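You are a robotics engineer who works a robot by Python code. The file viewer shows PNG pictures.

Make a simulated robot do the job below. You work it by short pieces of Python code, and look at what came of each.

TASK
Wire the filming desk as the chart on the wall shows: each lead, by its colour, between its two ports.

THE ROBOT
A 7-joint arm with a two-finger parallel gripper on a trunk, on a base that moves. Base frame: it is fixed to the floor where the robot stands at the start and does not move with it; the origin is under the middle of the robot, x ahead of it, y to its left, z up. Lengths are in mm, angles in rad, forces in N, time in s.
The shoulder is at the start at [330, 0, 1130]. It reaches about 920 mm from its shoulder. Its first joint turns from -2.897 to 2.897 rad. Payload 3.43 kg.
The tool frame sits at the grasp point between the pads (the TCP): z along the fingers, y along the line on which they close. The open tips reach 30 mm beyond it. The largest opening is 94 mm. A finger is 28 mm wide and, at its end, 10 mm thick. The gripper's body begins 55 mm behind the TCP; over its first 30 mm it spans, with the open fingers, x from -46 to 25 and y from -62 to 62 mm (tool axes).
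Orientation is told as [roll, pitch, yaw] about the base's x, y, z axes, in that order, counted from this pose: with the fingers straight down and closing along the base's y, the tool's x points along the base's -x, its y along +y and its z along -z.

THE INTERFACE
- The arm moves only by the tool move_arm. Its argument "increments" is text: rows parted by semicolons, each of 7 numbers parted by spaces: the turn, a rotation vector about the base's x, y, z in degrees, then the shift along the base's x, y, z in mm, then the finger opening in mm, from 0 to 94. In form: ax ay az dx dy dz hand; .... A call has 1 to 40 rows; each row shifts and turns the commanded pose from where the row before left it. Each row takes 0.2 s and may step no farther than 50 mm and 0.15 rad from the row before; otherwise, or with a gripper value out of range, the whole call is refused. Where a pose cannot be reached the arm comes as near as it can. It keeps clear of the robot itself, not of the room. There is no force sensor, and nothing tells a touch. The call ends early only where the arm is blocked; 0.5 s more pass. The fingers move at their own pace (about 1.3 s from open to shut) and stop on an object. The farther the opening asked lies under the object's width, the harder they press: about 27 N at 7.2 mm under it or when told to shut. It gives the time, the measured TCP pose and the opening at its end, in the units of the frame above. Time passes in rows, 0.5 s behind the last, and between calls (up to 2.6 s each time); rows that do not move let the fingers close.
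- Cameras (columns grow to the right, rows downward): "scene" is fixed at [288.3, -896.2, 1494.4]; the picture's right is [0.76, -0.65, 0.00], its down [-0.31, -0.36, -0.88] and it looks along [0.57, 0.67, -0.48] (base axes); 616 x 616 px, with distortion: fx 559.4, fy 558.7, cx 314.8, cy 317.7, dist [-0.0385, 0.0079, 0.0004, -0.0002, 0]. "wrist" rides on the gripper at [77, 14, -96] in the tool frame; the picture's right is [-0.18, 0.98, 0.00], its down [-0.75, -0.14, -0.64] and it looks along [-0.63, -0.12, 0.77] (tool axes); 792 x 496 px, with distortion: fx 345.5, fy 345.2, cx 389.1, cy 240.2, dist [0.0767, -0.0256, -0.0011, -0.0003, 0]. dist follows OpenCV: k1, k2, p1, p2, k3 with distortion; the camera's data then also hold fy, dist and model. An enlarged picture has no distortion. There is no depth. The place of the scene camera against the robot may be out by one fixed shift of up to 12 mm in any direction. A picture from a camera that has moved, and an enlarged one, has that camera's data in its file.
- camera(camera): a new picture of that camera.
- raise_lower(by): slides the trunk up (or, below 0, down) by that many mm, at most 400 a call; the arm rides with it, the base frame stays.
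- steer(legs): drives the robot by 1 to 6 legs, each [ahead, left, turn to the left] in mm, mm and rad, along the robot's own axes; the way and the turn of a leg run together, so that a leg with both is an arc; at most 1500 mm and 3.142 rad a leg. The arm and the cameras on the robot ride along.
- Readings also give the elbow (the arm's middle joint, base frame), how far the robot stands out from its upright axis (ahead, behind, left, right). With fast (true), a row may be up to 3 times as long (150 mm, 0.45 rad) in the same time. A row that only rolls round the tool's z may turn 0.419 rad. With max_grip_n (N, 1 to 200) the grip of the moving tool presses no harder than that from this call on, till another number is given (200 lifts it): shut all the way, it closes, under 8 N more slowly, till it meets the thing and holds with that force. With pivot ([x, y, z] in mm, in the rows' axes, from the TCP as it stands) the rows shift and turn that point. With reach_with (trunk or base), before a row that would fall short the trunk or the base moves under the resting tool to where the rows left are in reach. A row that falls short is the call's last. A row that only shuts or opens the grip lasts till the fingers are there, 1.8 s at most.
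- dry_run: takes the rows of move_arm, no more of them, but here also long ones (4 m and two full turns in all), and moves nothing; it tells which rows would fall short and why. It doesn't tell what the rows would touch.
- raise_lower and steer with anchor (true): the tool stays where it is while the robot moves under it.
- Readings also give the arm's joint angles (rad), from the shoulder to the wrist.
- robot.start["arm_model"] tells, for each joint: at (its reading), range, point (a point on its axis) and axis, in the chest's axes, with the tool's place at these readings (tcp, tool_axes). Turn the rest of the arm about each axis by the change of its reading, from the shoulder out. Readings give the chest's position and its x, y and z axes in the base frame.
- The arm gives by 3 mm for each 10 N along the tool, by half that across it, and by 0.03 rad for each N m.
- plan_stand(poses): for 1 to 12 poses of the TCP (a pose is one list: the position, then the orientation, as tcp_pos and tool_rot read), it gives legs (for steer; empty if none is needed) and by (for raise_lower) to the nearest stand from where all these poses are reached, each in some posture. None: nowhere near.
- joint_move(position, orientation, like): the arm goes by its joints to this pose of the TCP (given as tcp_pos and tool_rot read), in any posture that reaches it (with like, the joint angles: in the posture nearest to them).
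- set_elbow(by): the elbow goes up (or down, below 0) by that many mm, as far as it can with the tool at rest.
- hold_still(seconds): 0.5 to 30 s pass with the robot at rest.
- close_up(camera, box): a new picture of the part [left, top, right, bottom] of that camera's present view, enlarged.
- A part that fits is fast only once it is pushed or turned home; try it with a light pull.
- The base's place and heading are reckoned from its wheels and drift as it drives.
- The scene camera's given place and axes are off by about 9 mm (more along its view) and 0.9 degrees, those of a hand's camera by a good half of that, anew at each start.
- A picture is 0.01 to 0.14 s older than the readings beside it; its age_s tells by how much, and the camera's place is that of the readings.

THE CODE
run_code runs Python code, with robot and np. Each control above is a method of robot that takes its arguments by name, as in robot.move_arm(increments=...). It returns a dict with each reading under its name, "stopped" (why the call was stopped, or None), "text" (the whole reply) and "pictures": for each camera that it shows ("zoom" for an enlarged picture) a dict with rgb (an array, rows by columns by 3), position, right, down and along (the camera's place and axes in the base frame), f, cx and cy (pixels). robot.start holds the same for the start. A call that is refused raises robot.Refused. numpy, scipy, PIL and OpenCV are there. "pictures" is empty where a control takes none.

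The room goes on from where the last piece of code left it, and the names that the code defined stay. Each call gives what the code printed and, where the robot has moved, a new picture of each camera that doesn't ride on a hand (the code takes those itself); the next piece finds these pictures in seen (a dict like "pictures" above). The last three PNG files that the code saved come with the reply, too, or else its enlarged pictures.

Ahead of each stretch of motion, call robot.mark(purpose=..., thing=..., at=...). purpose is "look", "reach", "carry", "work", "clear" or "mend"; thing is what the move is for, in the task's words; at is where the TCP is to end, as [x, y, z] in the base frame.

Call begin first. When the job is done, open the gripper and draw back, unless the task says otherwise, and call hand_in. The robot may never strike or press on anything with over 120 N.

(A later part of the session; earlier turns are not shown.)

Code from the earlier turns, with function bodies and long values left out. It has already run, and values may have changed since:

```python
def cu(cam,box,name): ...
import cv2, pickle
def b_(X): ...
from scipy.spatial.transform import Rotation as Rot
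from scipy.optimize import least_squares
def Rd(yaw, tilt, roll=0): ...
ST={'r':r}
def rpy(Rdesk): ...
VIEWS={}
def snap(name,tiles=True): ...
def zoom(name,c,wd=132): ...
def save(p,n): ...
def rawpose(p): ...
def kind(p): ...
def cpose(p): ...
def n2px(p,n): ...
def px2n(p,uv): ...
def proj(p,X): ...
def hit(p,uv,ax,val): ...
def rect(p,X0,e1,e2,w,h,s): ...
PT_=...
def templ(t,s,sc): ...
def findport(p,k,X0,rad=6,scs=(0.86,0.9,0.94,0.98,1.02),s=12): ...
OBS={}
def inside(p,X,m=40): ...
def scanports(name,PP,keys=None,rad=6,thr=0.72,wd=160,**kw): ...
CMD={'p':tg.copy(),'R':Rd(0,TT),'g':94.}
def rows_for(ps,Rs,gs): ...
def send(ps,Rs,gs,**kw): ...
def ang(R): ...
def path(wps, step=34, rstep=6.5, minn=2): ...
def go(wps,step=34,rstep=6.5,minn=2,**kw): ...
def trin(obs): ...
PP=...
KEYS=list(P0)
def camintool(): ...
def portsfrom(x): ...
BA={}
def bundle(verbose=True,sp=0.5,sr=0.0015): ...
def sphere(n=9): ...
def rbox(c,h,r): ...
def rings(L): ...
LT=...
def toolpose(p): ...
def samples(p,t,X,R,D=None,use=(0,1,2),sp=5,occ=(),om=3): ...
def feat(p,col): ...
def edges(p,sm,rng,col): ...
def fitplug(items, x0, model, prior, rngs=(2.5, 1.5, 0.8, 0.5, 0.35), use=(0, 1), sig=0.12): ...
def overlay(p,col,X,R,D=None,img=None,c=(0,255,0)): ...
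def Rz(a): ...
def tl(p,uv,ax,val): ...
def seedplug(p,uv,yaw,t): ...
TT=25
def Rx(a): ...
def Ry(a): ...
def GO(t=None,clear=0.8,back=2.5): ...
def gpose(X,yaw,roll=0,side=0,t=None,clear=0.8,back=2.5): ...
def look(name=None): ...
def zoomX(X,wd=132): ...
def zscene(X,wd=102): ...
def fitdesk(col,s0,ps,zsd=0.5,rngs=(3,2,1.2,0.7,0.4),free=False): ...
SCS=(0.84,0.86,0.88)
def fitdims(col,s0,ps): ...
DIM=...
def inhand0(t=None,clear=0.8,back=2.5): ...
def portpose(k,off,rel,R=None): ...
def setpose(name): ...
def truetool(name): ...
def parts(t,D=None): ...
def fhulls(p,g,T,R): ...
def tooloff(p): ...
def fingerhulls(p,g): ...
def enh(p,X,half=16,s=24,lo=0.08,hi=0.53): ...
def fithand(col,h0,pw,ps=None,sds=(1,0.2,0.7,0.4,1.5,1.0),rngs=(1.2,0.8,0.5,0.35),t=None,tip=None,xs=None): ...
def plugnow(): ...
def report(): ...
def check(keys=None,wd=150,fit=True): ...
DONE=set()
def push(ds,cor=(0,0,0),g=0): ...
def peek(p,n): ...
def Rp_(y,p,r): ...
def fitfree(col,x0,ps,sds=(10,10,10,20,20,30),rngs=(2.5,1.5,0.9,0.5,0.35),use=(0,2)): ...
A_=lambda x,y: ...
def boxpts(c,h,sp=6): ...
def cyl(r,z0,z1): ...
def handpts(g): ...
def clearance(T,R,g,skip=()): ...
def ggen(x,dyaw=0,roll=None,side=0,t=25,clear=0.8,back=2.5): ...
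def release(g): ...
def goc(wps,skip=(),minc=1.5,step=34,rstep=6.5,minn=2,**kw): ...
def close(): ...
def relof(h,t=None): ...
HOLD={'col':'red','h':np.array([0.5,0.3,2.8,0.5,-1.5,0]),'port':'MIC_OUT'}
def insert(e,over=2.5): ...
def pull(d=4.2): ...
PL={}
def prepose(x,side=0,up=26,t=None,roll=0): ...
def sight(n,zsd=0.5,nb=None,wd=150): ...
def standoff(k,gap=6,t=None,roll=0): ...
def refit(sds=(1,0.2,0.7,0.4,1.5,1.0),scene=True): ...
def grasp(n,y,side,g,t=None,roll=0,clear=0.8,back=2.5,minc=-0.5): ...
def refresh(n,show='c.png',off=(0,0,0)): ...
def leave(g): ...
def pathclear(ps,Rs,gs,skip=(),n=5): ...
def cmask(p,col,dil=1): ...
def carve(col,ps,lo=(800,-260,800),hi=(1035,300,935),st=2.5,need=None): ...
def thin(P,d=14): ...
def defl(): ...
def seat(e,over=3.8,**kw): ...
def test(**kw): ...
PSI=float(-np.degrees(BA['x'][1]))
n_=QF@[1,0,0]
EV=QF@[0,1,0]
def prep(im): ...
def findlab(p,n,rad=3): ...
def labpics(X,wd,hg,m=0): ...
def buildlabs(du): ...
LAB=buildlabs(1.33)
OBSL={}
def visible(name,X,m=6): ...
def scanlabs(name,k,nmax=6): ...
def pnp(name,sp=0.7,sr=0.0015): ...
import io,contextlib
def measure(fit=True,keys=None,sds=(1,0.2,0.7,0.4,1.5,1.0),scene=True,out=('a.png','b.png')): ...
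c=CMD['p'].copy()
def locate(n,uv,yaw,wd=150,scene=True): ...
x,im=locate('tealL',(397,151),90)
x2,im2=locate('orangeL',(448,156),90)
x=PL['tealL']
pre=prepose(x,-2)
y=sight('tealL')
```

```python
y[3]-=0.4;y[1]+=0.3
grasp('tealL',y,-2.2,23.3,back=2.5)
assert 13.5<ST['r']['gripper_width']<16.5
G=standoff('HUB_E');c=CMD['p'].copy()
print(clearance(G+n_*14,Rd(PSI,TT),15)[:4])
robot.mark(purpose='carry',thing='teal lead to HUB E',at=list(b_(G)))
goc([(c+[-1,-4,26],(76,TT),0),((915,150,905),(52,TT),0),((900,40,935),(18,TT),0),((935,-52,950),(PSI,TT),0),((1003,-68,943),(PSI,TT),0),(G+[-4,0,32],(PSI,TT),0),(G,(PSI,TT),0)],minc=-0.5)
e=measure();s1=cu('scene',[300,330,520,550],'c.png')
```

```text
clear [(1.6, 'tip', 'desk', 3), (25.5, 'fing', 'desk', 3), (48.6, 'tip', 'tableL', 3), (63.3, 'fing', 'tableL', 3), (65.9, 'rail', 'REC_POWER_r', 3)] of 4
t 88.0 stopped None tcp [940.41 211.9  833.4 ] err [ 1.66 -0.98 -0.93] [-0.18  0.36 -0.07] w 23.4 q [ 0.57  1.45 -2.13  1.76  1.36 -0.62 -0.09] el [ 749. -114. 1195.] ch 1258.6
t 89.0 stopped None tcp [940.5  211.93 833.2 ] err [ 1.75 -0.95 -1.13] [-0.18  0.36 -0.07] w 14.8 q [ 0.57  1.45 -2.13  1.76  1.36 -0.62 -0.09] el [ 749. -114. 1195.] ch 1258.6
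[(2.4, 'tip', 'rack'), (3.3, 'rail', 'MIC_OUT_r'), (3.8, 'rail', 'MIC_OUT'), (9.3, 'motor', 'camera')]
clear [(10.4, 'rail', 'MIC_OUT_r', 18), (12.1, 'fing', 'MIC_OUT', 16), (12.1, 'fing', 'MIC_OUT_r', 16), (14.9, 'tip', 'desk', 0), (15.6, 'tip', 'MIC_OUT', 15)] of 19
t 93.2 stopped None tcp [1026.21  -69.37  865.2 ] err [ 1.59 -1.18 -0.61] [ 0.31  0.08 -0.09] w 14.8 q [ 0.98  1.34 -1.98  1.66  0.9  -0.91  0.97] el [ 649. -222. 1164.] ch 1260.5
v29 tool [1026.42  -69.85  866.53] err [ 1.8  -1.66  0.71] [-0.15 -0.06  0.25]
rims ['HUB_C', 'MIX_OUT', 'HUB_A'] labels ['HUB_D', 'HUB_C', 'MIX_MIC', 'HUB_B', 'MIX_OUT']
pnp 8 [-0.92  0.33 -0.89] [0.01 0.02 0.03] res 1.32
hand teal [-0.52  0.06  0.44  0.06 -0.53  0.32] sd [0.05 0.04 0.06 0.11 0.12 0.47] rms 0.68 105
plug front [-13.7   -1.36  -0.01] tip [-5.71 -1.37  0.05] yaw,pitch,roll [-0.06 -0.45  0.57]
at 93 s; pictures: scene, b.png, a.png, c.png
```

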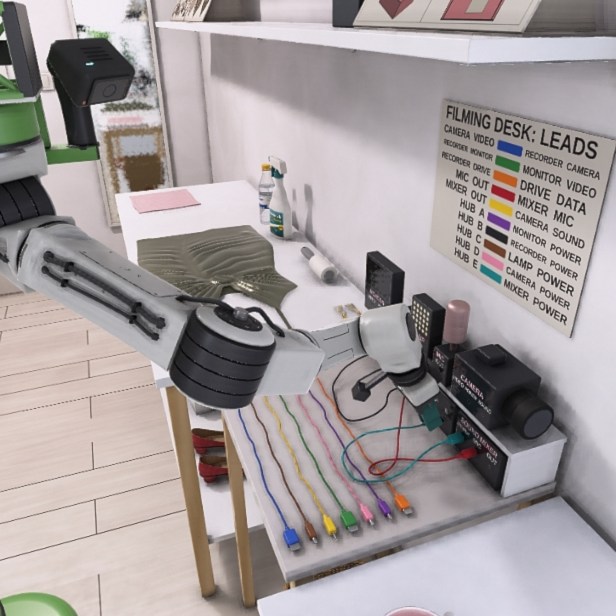

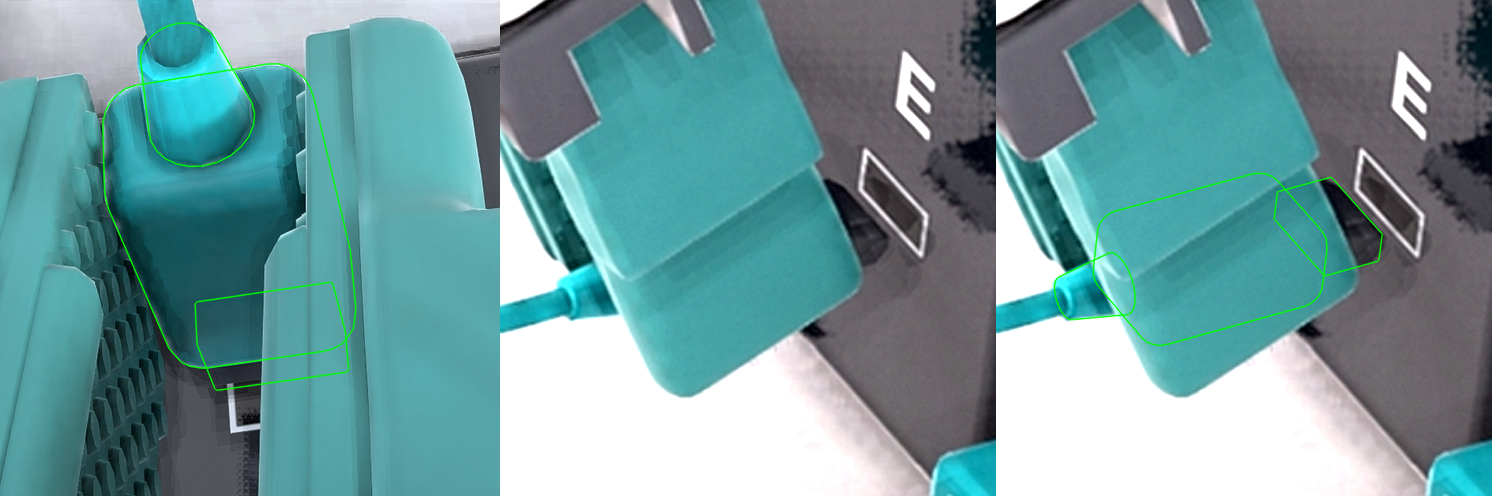

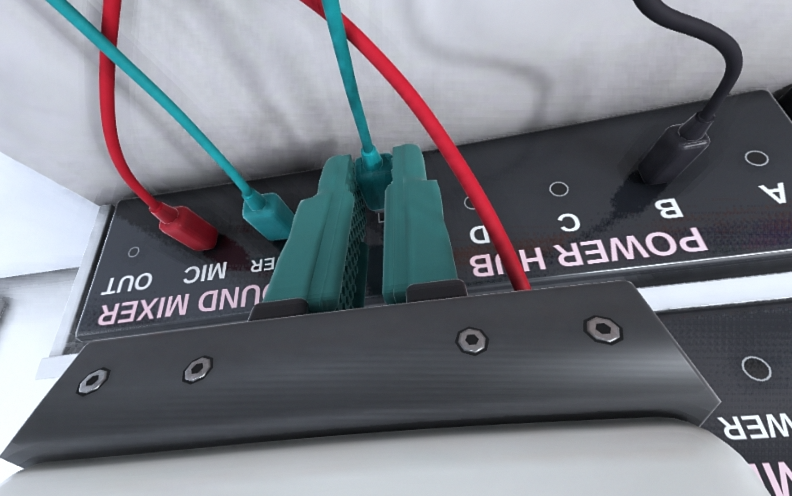

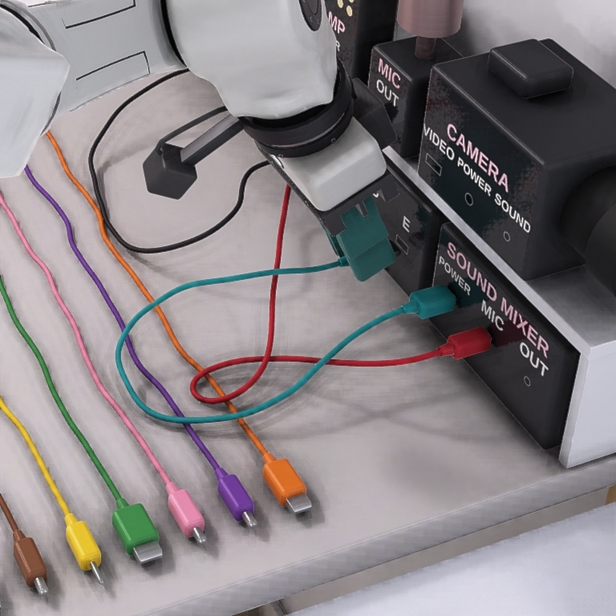

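```python
e=seat(e)
s1=cu('scene',[300,330,520,550],'c.png')
```

```text
t 95.1 stopped None tcp [1039.01  -67.2   865.  ] err [-3.1  -0.52 -0.78] [-0.    0.42 -0.12] w 14.8 q [ 0.94  1.35 -1.98  1.6   0.94 -0.9   0.96] el [ 666. -212. 1163.] ch 1260.9
v30 tool [1039.01  -68.6   866.48] err [-3.09 -1.93  0.71] [-0.3  -0.38 -0.03]
rims ['HUB_D', 'HUB_C', 'MIX_OUT', 'HUB_A'] labels ['HUB_D', 'HUB_C', 'MIX_MIC', 'HUB_B', 'MIX_OUT']
pnp 9 [-0.03  1.07 -1.04] [-0.03 -0.02  0.01] res 1.53
hand teal [-0.94  0.17  1.02  0.2  -1.44  0.96] sd [0.08 0.08 0.13 0.17 0.24 0.6 ] rms 0.50 106
plug front [-0.72  0.33  0.32] tip [7.28 0.32 0.47] yaw,pitch,roll [-0.09 -1.07  0.91]
deflection 3.1
at 95 s; pictures: scene, a.png, c.png
```

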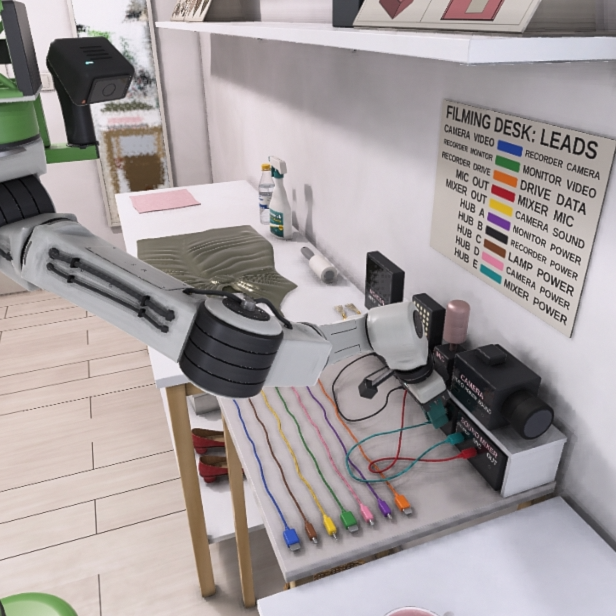

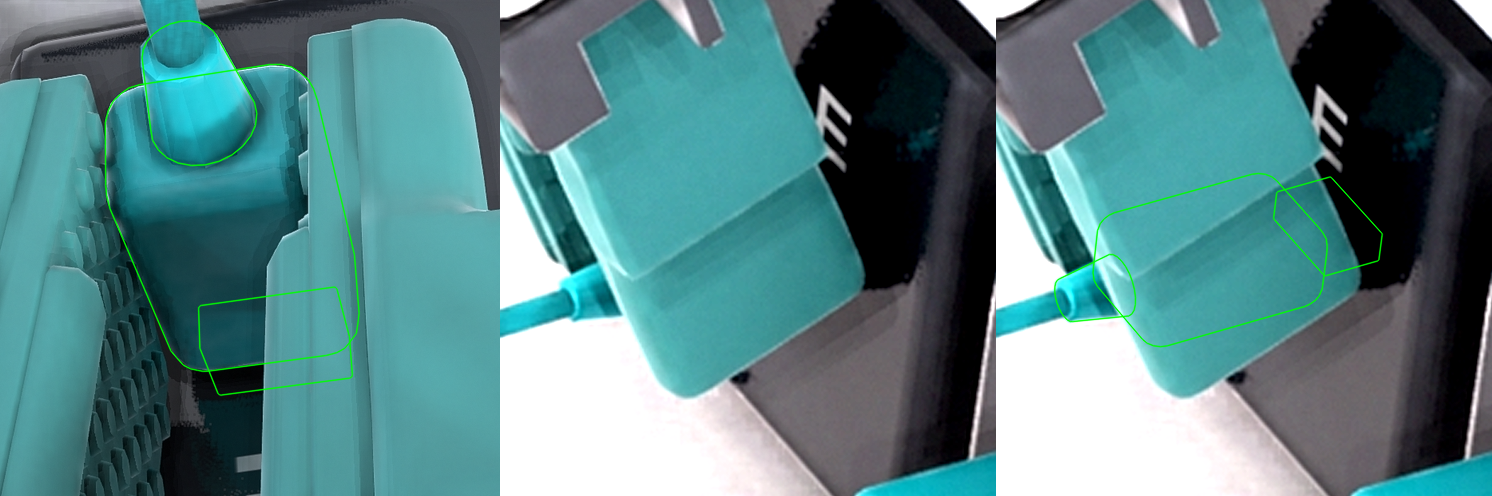

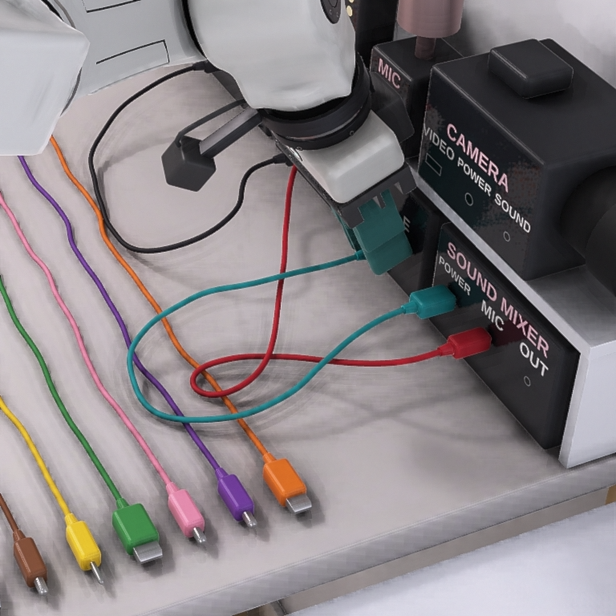

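```python
push([1.4,2.3])
e=measure(out=('c.png','a.png'));print(defl())
if abs(e[0][0])<0.45: e=test()
```

```text
t 95.8 stopped None tcp [1040.51  -67.83  865.7 ] err [-3.9  -1.18 -0.08] [ 0.05  0.48 -0.1 ] w 14.8 q [ 0.94  1.35 -1.98  1.6   0.94 -0.9   0.95] el [ 666. -212. 1164.] ch 1260.9
v31 tool [1040.06  -68.55  865.74] err [-4.35 -1.9  -0.04] [-0.26 -0.55  0.05]
rims ['HUB_D', 'HUB_C', 'MIX_OUT'] labels ['HUB_D', 'HUB_C', 'MIX_MIC', 'HUB_B', 'MIX_OUT']
pnp 8 [-0.15  0.88 -0.22] [-0.03 -0.02  0.04] res 1.26
hand teal [-0.8   0.09  0.79  0.06 -1.18  1.01] sd [0.08 0.08 0.12 0.17 0.22 0.58] rms 0.52 105
plug front [0.29 0.23 0.11] tip [8.29 0.21 0.2 ] yaw,pitch,roll [-0.16 -0.65  1.03]
4.467991649634016
t 96.5 stopped None tcp [1040.25  -67.71  865.4 ] err [ 1.51 -1.01 -0.38] [-0.05  0.02 -0.26] w 14.8 q [ 0.94  1.34 -1.98  1.61  0.92 -0.89  0.96] el [ 663. -213. 1164.] ch 1260.6
v32 tool [1040.35  -66.83  866.08] err [ 1.61 -0.12  0.31] [-0.28 -0.02 -0.02]
rims ['HUB_D', 'HUB_C', 'MIX_OUT'] labels ['HUB_D', 'HUB_C', 'MIX_MIC', 'HUB_B', 'MIX_OUT']
pnp 8 [-0.65 -0.69 -0.78] [-0.03 -0.    0.  ] res 1.11
hand teal [-0.77  0.07  0.75  0.02 -1.08  0.9 ] sd [0.08 0.08 0.12 0.17 0.22 0.57] rms 0.52 105
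plug front [0.31 0.24 0.04] tip [8.31 0.2  0.19] yaw,pitch,roll [-0.26 -1.06  0.85]
deflection -1.0
HELD HUB_E
at 97 s; pictures: scene, a.png, b.png, c.png
```

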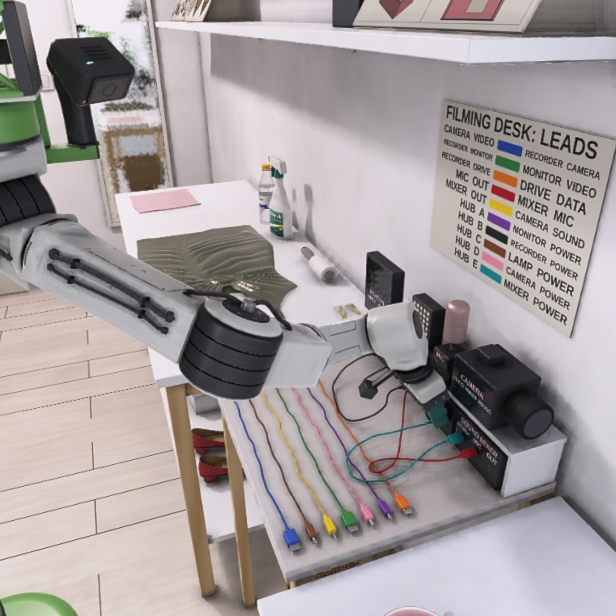

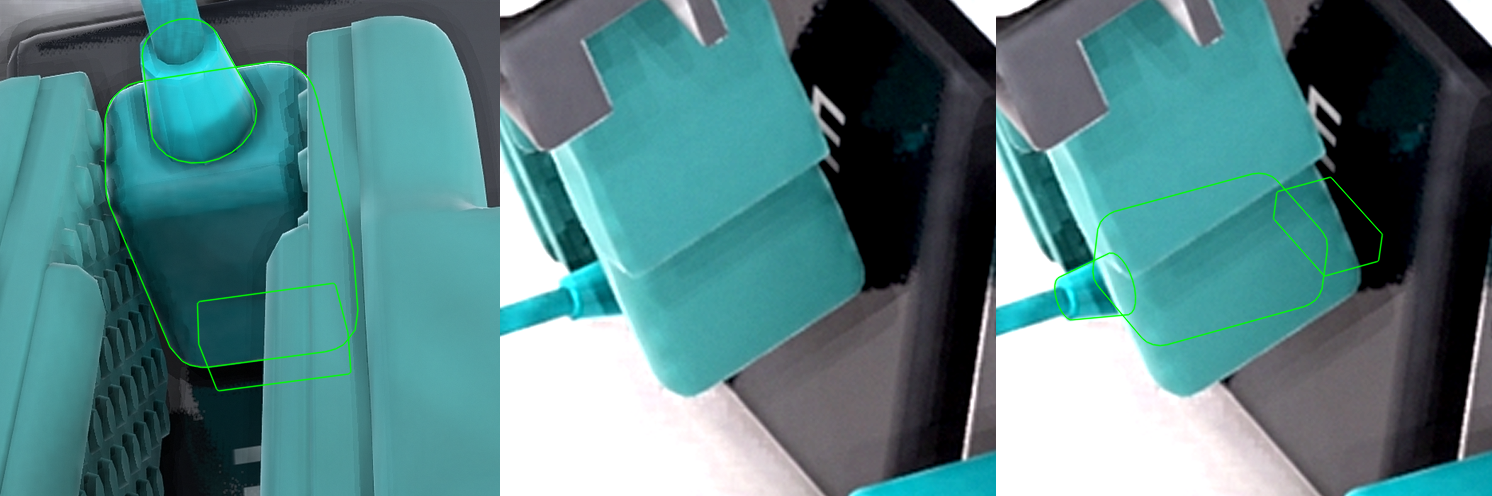

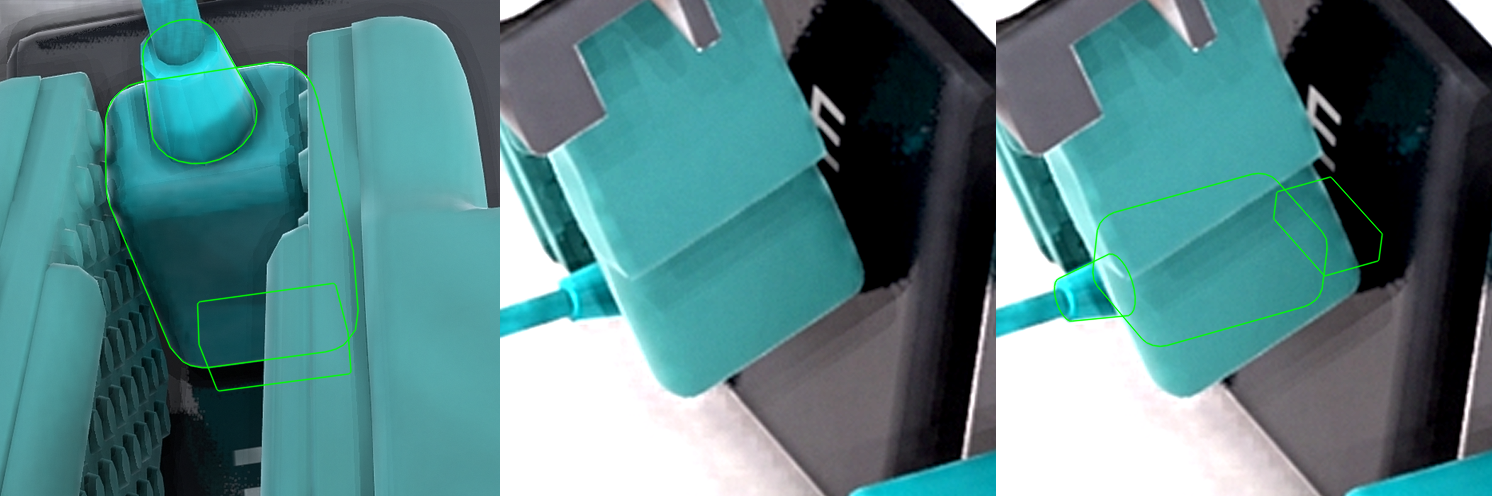

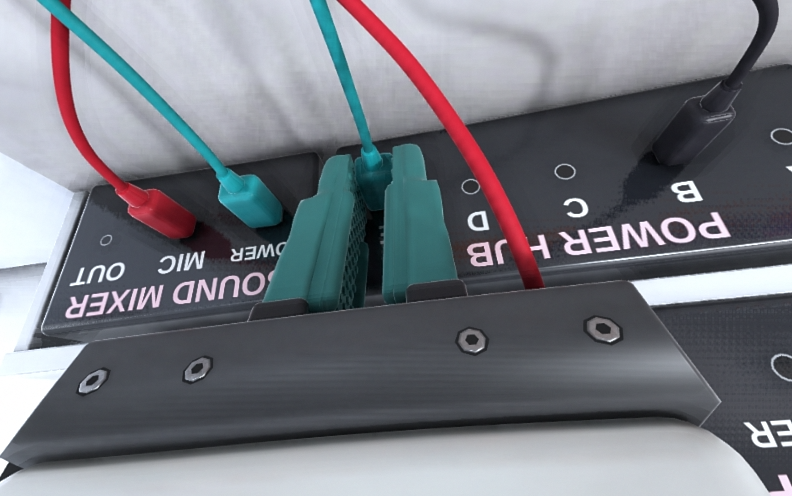

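```python
keep=set(DONE)
def trial(k,done,t,roll=0,w=None):
    DONE.clear();DONE.update(keep|set(done));R=Rd(PSI,t,roll);T=PP[k]-R@inhand0(t)[0];o=[c for c in clearance(T,R,DIM[PT_[k]][1]-1) if c[2] not in('rack',)][:3];DONE.clear();DONE.update(keep);print(k,t,roll,o)
for t in(25,30,35,38): trial('REC_CAM',['DRIVE_DATA','MON_POWER','HUB_A','LAMP_POWER'],t)
for t,ro in((25,0),(35,0),(25,-15),(25,-22),(32,-15),(32,-22)): trial('HUB_D',[],t,ro)
trial('HUB_A',['DRIVE_DATA'],25);trial('HUB_C',['HUB_D'],25);trial('REC_MON',['MON_POWER','REC_DRIVE'],25);trial('MIX_OUT',['CAM_POWER'],25)
```

```text
REC_CAM 25 0 [(-0.0, 'fing', 'DRIVE_DATA_r'), (3.4, 'rail', 'DRIVE_DATA_r'), (4.0, 'rail', 'DRIVE_DATA')]
REC_CAM 30 0 [(5.3, 'fing', 'DRIVE_DATA_r'), (5.6, 'motor', 'DRIVE_DATA_r'), (5.7, 'rail', 'DRIVE_DATA_r')]
REC_CAM 35 0 [(8.4, 'motor', 'DRIVE_DATA_r'), (9.6, 'rail', 'DRIVE_DATA_r'), (10.1, 'fing', 'DRIVE_DATA_r')]
REC_CAM 38 0 [(10.5, 'motor', 'DRIVE_DATA_r'), (12.5, 'tip', 'REC_POWER'), (12.9, 'motor', 'DRIVE_DATA')]
HUB_D 25 0 [(2.0, 'fing', 'MIC_OUT_r'), (3.4, 'rail', 'MIC_OUT_r'), (4.0, 'rail', 'MIC_OUT')]
HUB_D 35 0 [(8.4, 'motor', 'MIC_OUT_r'), (9.5, 'rail', 'MIC_OUT_r'), (10.2, 'fing', 'MIC_OUT_r')]
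HUB_D 25 -15 [(-0.7, 'fing', 'MIC_OUT_r'), (4.1, 'fing', 'MIC_OUT'), (5.3, 'rail', 'MIC_OUT')]
HUB_D 25 -22 [(4.1, 'fing', 'MIC_OUT_r'), (4.2, 'fing', 'MIC_OUT'), (7.6, 'rail', 'MIC_OUT_r')]
HUB_D 32 -15 [(5.4, 'fing', 'MIC_OUT_r'), (8.3, 'rail', 'MIC_OUT_r'), (8.6, 'motor', 'MIC_OUT_r')]
HUB_D 32 -22 [(6.5, 'fing', 'MIC_OUT_r'), (10.5, 'fing', 'MIC_OUT'), (10.8, 'rail', 'MIC_OUT_r')]
HUB_A 25 0 [(3.4, 'rail', 'DRIVE_DATA_r'), (4.0, 'rail', 'DRIVE_DATA'), (9.3, 'motor', 'drive')]
HUB_C 25 0 [(3.4, 'rail', 'MIC_OUT_r'), (4.0, 'rail', 'MIC_OUT'), (9.3, 'motor', 'lamp')]
REC_MON 25 0 [(4.3, 'rail', 'MON_POWER'), (5.3, 'rail', 'MON_POWER_r'), (9.3, 'motor', 'monitor')]
MIX_OUT 25 0 [(9.4, 'motor', 'camera'), (15.6, 'fing', 'camera'), (17.4, 'tip', 'camera')]
at 97 s; pictures: none, as the robot has not moved
```

```python
def seat(e,tot=4.9,**kw):
    insert(e,tot-defl())
    e=measure(out=('c.png','a.png'),**kw);print('deflection %.1f'%defl())
    if abs(e[0][0])<0.45: e=test(**kw)
    return e
c=CMD['p'].copy();PL['orangeL']=np.array([910.2,256,90.4]);x=PL['orangeL'];pre=prepose(x,-1)
leave(23)
robot.mark(purpose='reach',thing='orange lead, left plug',at=list(b_(pre)))
goc([(c+[-11,0,26],(PSI,TT),23),((1005,-62,950),(3,TT),24),((945,50,955),(45,TT),24),((913,180,890),(85,TT),24),(pre,(x[2],TT),24)],skip=('HUB_E',),step=38)
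y=sight('orangeL')
```

```text
t 97.5 stopped None tcp [1039.18  -67.67  864.8 ] err [-0.56 -0.97 -0.98] [ 0.05 -0.04 -0.15] w 23.1 q [ 0.94  1.34 -1.98  1.61  0.92 -0.89  0.96] el [ 664. -212. 1164.] ch 1260.7
clear [(5.1, 'fing', 'MIC_OUT', 1), (5.7, 'fing', 'MIC_OUT_r', 1), (7.0, 'tip', 'rack', 0), (9.0, 'tip', 'MIC_OUT_r', 2), (9.4, 'tip', 'MIC_OUT', 1)] of 18
t 101.5 stopped None tcp [911.07 218.74 858.1 ] err [-0.39  0.6  -1.71] [ 0.15  0.21 -0.31] w 24.0 q [ 0.62  1.44 -2.05  1.84  1.46 -0.74 -0.35] el [ 743. -125. 1197.] ch 1259.0
v33 tool [910.43 217.73 857.88] err [-1.04 -0.41 -1.92] [-0.32  0.05  0.1 ]
fit orange [909.78 255.39  90.44 805.93  -0.12   0.03] sd [0.03 0.2  0.11 0.16 0.25 0.24] rms 0.48 113
tool-relative; was [910.2 256.   90.4]
at 102 s; pictures: scene, a.png, b.png
```

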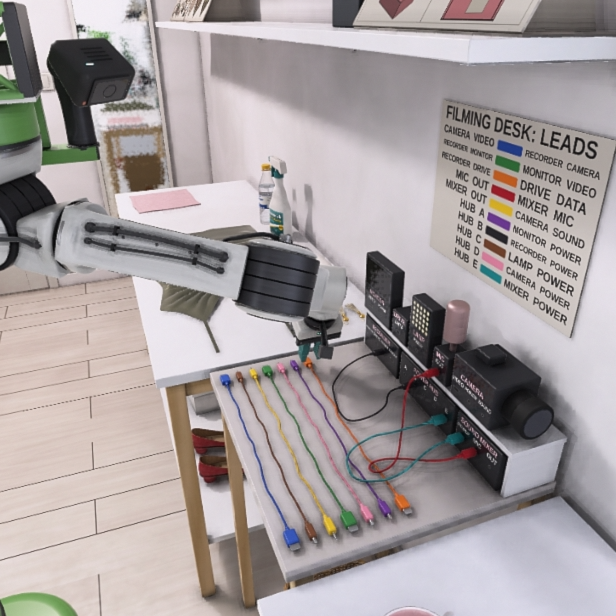

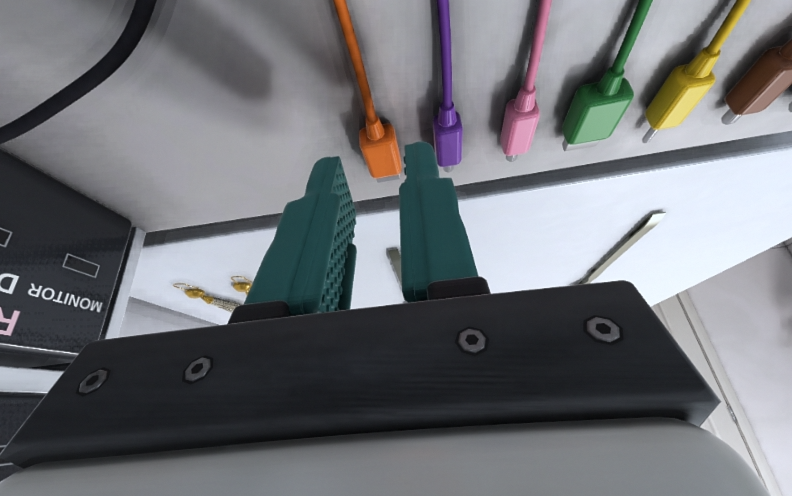

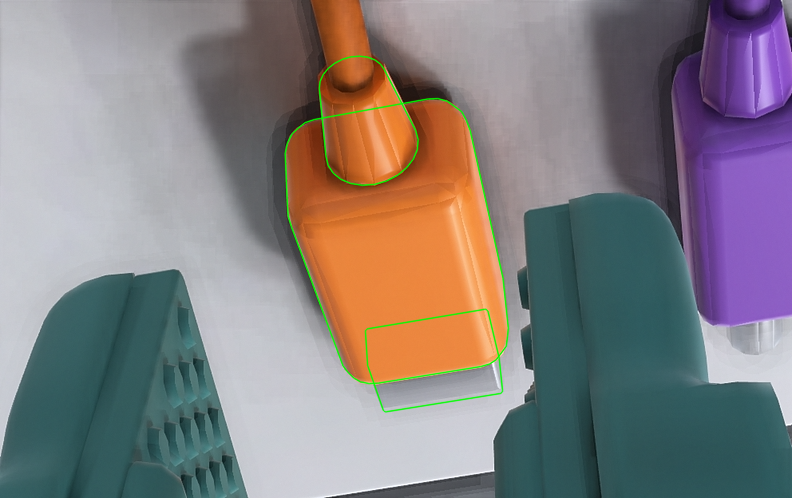

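```python
y[3]-=0.3;y[1]+=0.3
grasp('orangeL',y,-1,24,back=2.7)
assert 13.5<ST['r']['gripper_width']<16.5
G=standoff('DRIVE_DATA');c=CMD['p'].copy()
robot.mark(purpose='carry',thing='orange lead to DRIVE DATA',at=list(b_(G)))
goc([(c+[0,-5,26],(87,TT),0),((935,185,915),(55,TT),0),((990,135,945),(14,TT),0),(G+[-7,1,1],(2,TT),0),(G,(PSI,TT),0)],minc=-0.5)
e=measure();s1=cu('scene',[300,310,520,530],'c.png')
```

```text
clear [(2.8, 'tip', 'desk', 3), (26.6, 'fing', 'desk', 3), (37.4, 'tip', 'tableL', 3), (55.1, 'fing', 'tableL', 3), (72.5, 'cam', 'desk', 3)] of 4
t 102.7 stopped None tcp [912.94 228.2  833.8 ] err [ 0.9   0.16 -1.66] [ 0.15  0.1  -0.4 ] w 24.0 q [ 0.58  1.39 -2.06  1.79  1.43 -0.72 -0.35] el [ 745. -115. 1179.] ch 1259.0
t 103.5 stopped None tcp [913.15 228.49 834.3 ] err [ 1.12  0.45 -1.16] [-0.02  0.1   0.29] w 14.8 q [ 0.58  1.4  -2.06  1.79  1.44 -0.73 -0.36] el [ 745. -115. 1179.] ch 1259.0
clear [(16.0, 'tip', 'desk', 0), (16.8, 'tip', 'drive', 15), (26.8, 'fing', 'drive', 15), (27.5, 'tip', 'lamp', 15), (30.5, 'motor', 'lamp', 15)] of 16
t 107.1 stopped None tcp [1024.38  121.88  943.8 ] err [ 1.8  -0.94 -0.96] [0.05 0.13 0.13] w 14.8 q [ 0.69  1.38 -1.83  1.83  0.89 -1.23  1.29] el [ 727. -146. 1177.] ch 1257.7
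v34 tool [1023.77  122.11  944.71] err [ 1.19 -0.7  -0.06] [ 0.21 -0.01 -0.06]
rims ['LAMP_POWER', 'MON_POWER', 'REC_CAM', 'HUB_A', 'REC_DRIVE', 'MON_VIDEO', 'HUB_C'] labels ['REC_CAM', 'HUB_A', 'LAMP_POWER', 'MON_POWER', 'REC_POWER', 'HUB_B']
pnp 13 [-0.47  0.07 -0.26] [ 0.03  0.04 -0.13] res 1.52
hand orange [-0.29  0.18 -0.31  0.08  0.11  0.5 ] sd [0.04 0.04 0.04 0.11 0.11 0.44] rms 0.75 119
plug front [-13.87  -0.84  -0.93] tip [-5.87 -0.82 -0.95] yaw,pitch,roll [0.17 0.15 0.47]
at 107 s; pictures: scene, b.png, a.png, c.png
```

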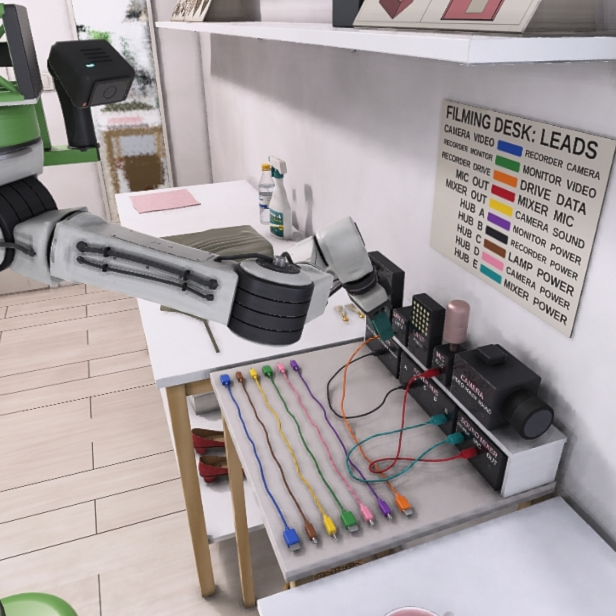

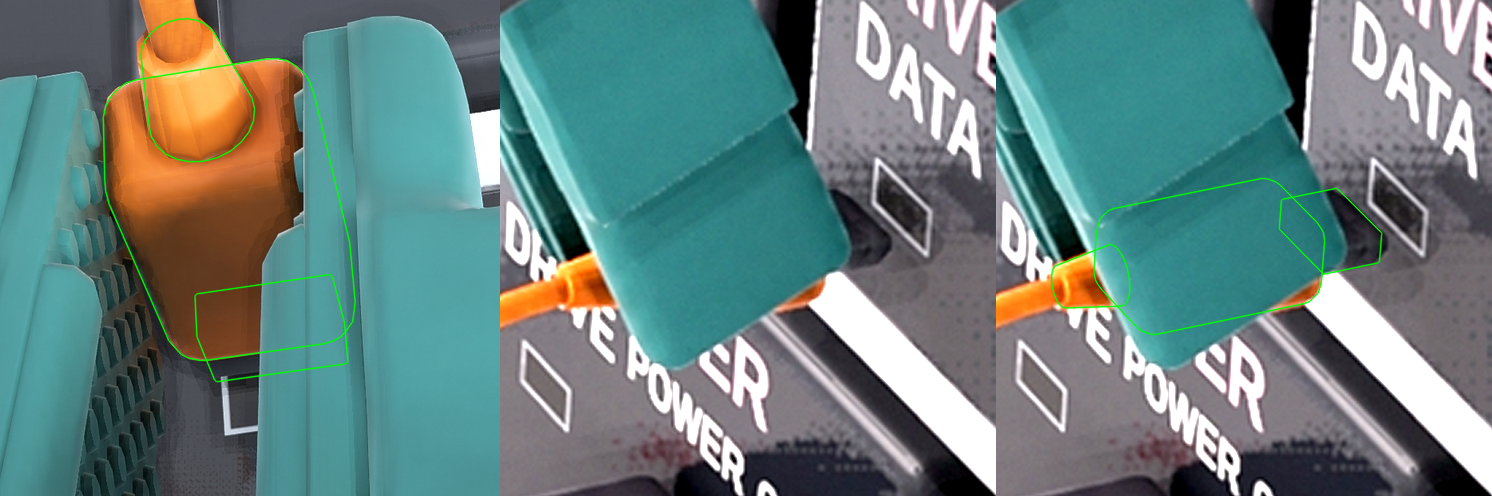

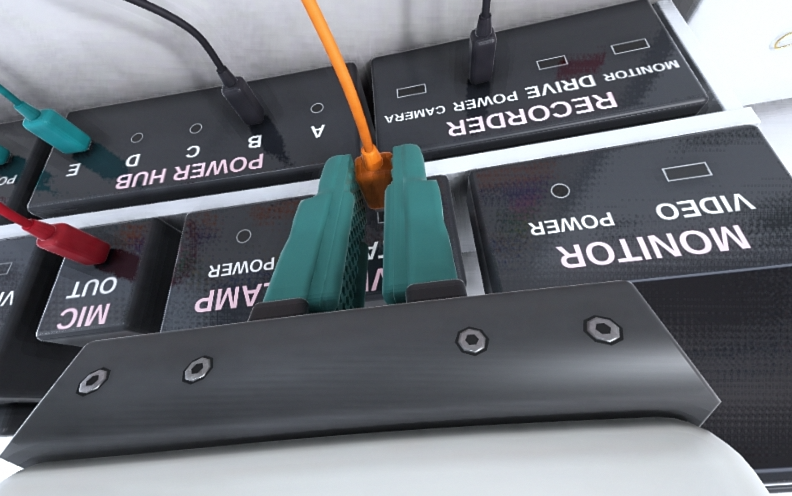

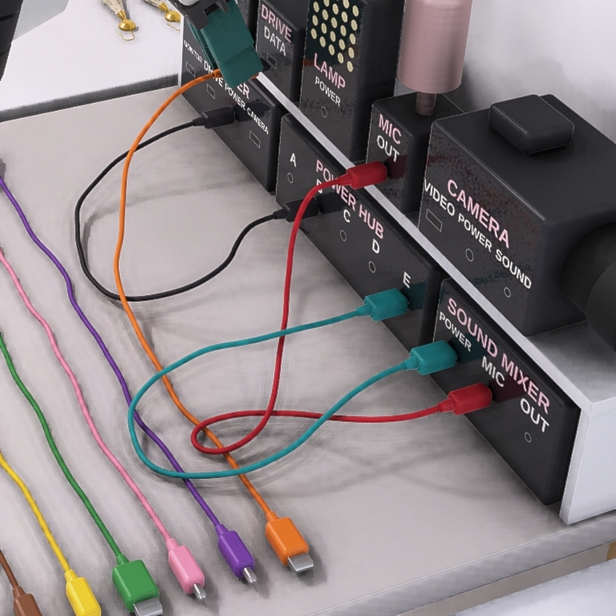

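```python
e=seat(e)
x=refresh('orangeR',off=(-10,25,0))
```

```text
t 108.6 stopped None tcp [1037.99  123.28  946.9 ] err [-4.   -0.53  1.19] [-0.11  0.88 -0.28] w 14.8 q [ 0.66  1.38 -1.81  1.76  0.93 -1.23  1.26] el [ 734. -137. 1178.] ch 1257.5
v35 tool [1037.74  124.09  945.53] err [-4.24  0.28 -0.18] [-0.33 -0.78 -0.04]
rims ['LAMP_POWER', 'MON_POWER', 'REC_CAM', 'HUB_A', 'REC_DRIVE', 'MON_VIDEO', 'HUB_C'] labels ['REC_CAM', 'HUB_A', 'LAMP_POWER', 'MON_POWER', 'REC_POWER', 'HUB_B']
pnp 13 [-0.11 -0.66 -0.03] [-0.06 -0.09  0.02] res 1.10
hand orange [-0.39  0.1  -0.39 -0.18  0.53  0.56] sd [0.05 0.04 0.05 0.12 0.13 0.51] rms 0.59 115
plug front [0.23 0.16 0.  ] tip [ 8.23  0.09 -0.17] yaw,pitch,roll [-0.49  1.22  0.46]
deflection 4.3
t 109.4 stopped None tcp [1037.61  123.15  946.5 ] err [ 1.08 -0.62  0.79] [ 0.05  0.08 -0.15] w 14.8 q [ 0.67  1.38 -1.82  1.77  0.9  -1.21  1.27] el [ 732. -138. 1183.] ch 1259.4
v36 tool [1037.07  122.37  944.81] err [ 0.53 -1.4  -0.89] [-0.21  0.06  0.02]
rims ['LAMP_POWER', 'MON_POWER', 'REC_CAM', 'HUB_A', 'REC_DRIVE', 'MON_VIDEO', 'HUB_C'] labels ['REC_CAM', 'HUB_A', 'LAMP_POWER', 'MON_POWER', 'REC_POWER', 'HUB_B']
pnp 13 [0.18 0.64 0.41] [ 0.08 -0.04  0.07] res 0.95
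hand orange [-0.4   0.13 -0.34 -0.04  0.29  0.89] sd [0.05 0.05 0.05 0.12 0.13 0.55] rms 0.67 116
plug front [0.19 0.18 0.03] tip [ 8.19  0.16 -0.  ] yaw,pitch,roll [-0.18  0.19  0.98]
deflection -0.8
HELD DRIVE_DATA
fit orange [ 914.01 -209.97  -90.65  805.89   -0.17   -0.04] sd [0.05 0.09 0.16 0.05 0.24 0.29] rms 0.62 105
at 109 s; pictures: scene, a.png, b.png, c.png
```

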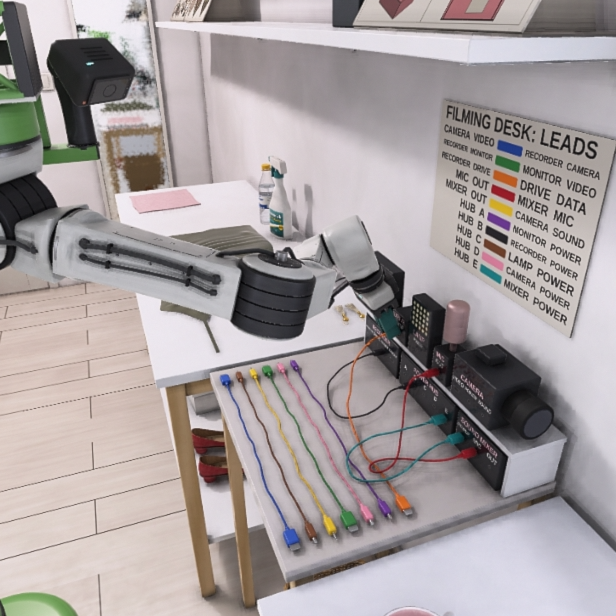

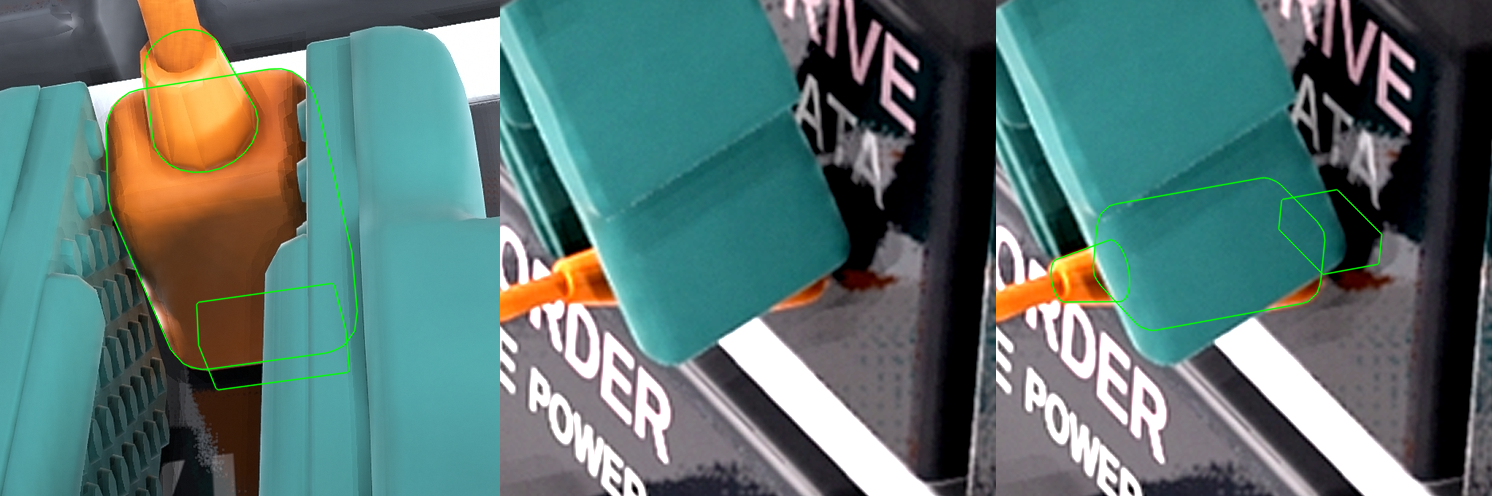

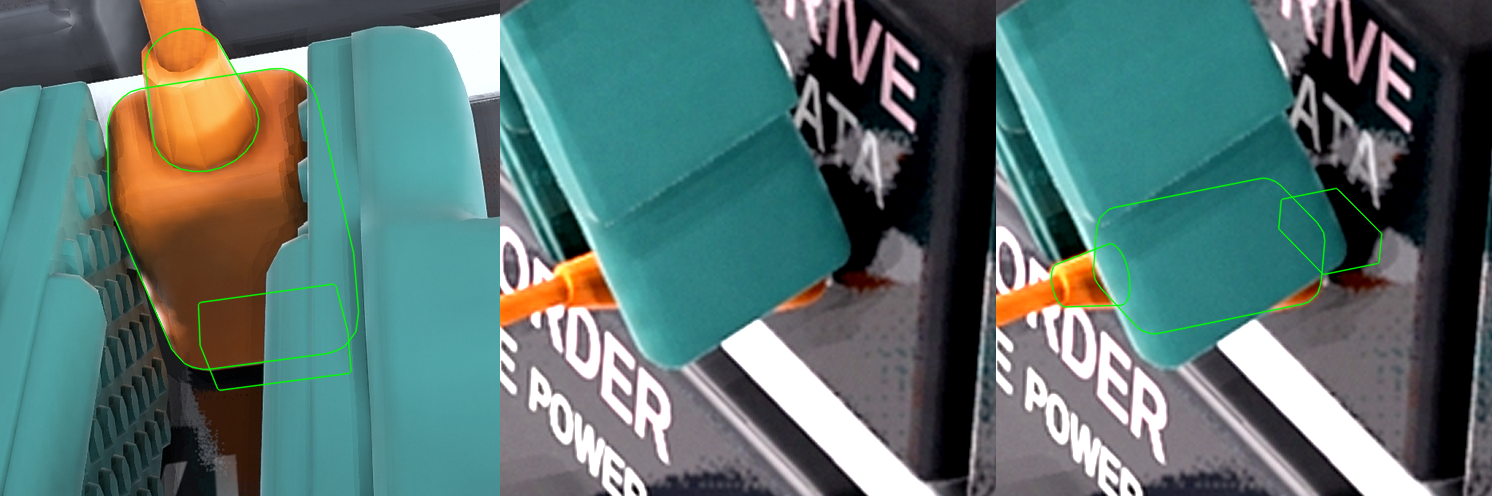

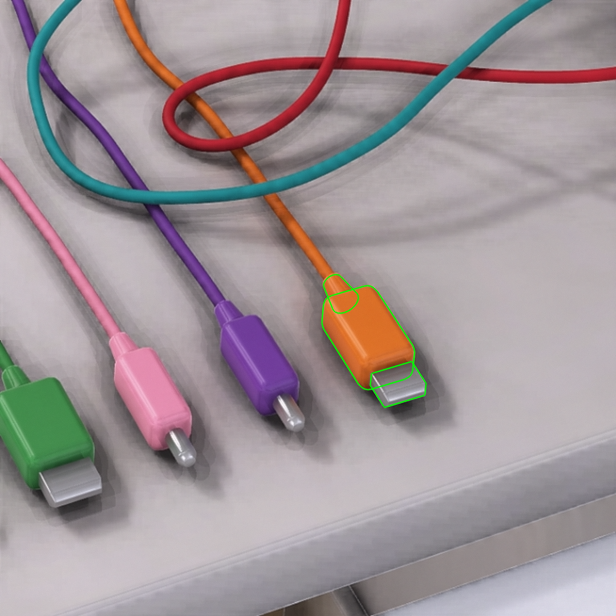

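```python
c=CMD['p'].copy();x=PL['orangeR'];pre=prepose(x,1)
leave(24)
robot.mark(purpose='reach',thing='orange lead, right plug',at=list(b_(pre)))
goc([(c+[-11,0,22],(PSI,TT),24),((975,70,972),(-18,TT),24),((925,-50,945),(-56,TT),24),((915,-142,900),(-85,TT),24),(pre,(x[2],TT),24)],skip=('DRIVE_DATA',),step=38)
y=sight('orangeR')
```

```text
t 110.1 stopped None tcp [1038.67  122.25  944.6 ] err [ 1.13 -1.53 -1.11] [ 0.11 -0.21 -0.13] w 23.7 q [ 0.67  1.38 -1.82  1.77  0.9  -1.21  1.27] el [ 734. -137. 1180.] ch 1259.2
clear [(7.8, 'tip', 'drive', 0), (18.6, 'fing', 'drive', 0), (19.7, 'tip', 'lamp', 0), (21.9, 'fing', 'lamp', 0), (26.4, 'motor', 'lamp', 0)] of 18
t 114.2 stopped None tcp [ 913.56 -173.39  860.5 ] err [-1.88 -1.28  0.69] [ 0.13 -0.05  0.06] w 23.7 q [ 1.1   1.16 -1.84  1.72  0.8  -1.68  2.31] el [ 606. -226. 1104.] ch 1259.2
v37 tool [ 913.57 -171.77  861.36] err [-1.87  0.34  1.56] [-0.06 -0.13 -0.02]
fit orange [ 913.06 -209.38  -90.75  806.86   -0.06    0.19] sd [0.04 0.2  0.1  0.16 0.26 0.24] rms 0.52 113
tool-relative; was [ 914.01 -209.97  -90.65]
at 114 s; pictures: scene, a.png, b.png
```

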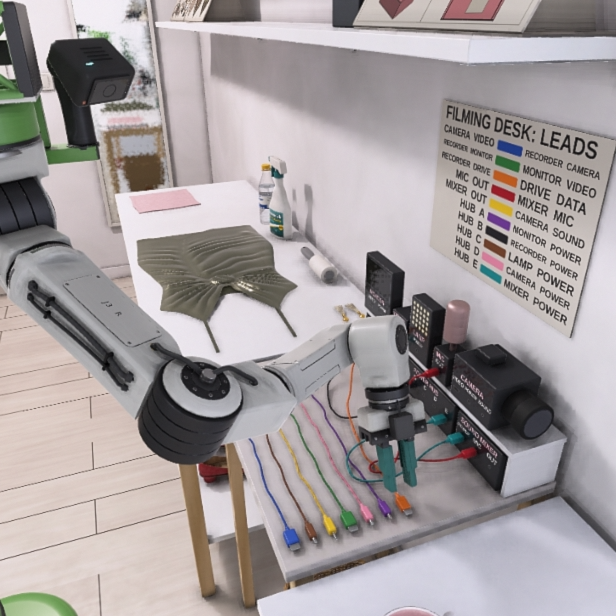

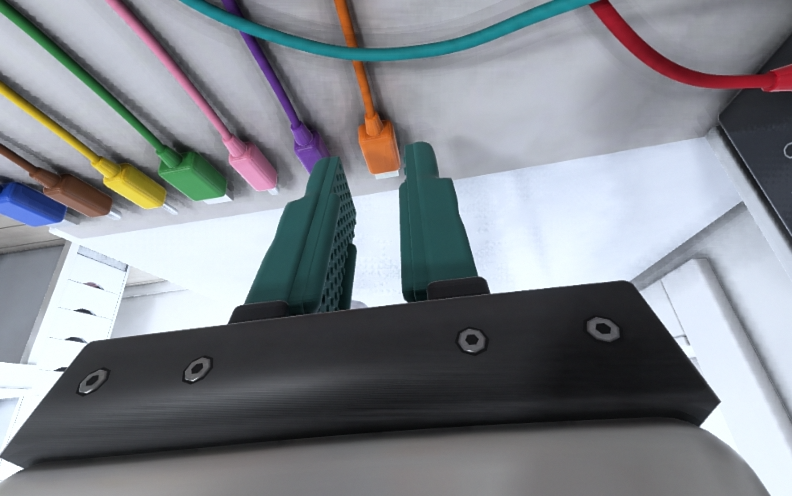

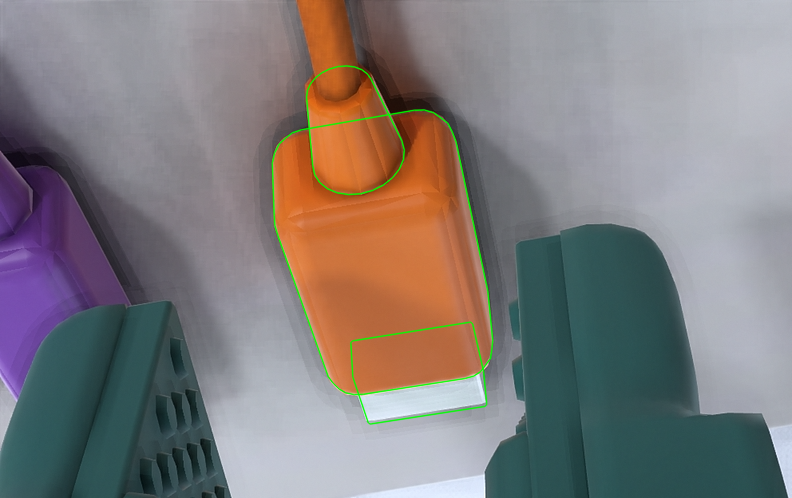

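```python
y[3]-=0.1
grasp('orangeR',y,1,24,back=2.7)
assert 13.5<ST['r']['gripper_width']<16.5
G=standoff('REC_DRIVE');c=CMD['p'].copy()
wps=[(c+[-2,0,18],(-89,TT),0),((865,-180,856),(-86,TT),0),((818,-158,860),(-78,TT),0),((806,-95,872),(-60,TT),0),((828,-20,900),(-35,TT),0)]
def dry(wps,**kw):
    P=path(wps,**kw);r=robot.dry_run(increments='; '.join(rows_for(*P)));print(r['text'][:600])
dry(wps,step=28)
robot.mark(purpose='carry',thing='orange lead to RECORDER DRIVE',at=list(b_(G)))
goc(wps,minc=-0.5,step=30)
look();save(VIEWS[ST['v']]['full'],'a.png');s1=cu('scene',[270,310,510,550],'b.png')
```

```text
clear [(0.4, 'tip', 'desk', 3), (24.2, 'fing', 'desk', 3), (60.2, 'tip', 'tableR', 3), (70.2, 'cam', 'desk', 3), (72.8, 'rail', 'desk', 3)] of 4
t 115.3 stopped None tcp [ 915.72 -183.13  831.6 ] err [-0.58 -1.46 -1.51] [ 0.02 -0.05  0.17] w 23.7 q [ 1.1   1.14 -1.88  1.65  0.77 -1.61  2.29] el [ 610. -224. 1096.] ch 1258.9
t 116.0 stopped None tcp [ 916.1 -183.   831.6] err [-0.2  -1.33 -1.51] [ 0.02 -0.05  0.17] w 15.1 q [ 1.1   1.14 -1.88  1.65  0.77 -1.61  2.29] el [ 610. -224. 1096.] ch 1259.5
every row is in reach
clear [(12.7, 'tip', 'desk', 0), (36.5, 'fing', 'desk', 0), (67.9, 'tip', 'tableR', 0), (82.5, 'cam', 'desk', 0), (82.6, 'cam', 'MIC_OUT_r', 0)] of 13
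t 119.0 stopped None tcp [827.93 -20.24 900.1 ] err [-0.07 -0.24  0.1 ] [ 0.02 -0.06 -0.12] w 15.1 q [ 1.2   1.29 -2.14  2.36  0.56 -1.55  1.95] el [ 581. -260. 1138.] ch 1259.2
v38 tool [829.47 -19.47 901.26] err [1.47 0.53 1.26] [-0.14  0.07 -0.03]
at 119 s; pictures: scene, a.png, b.png
```

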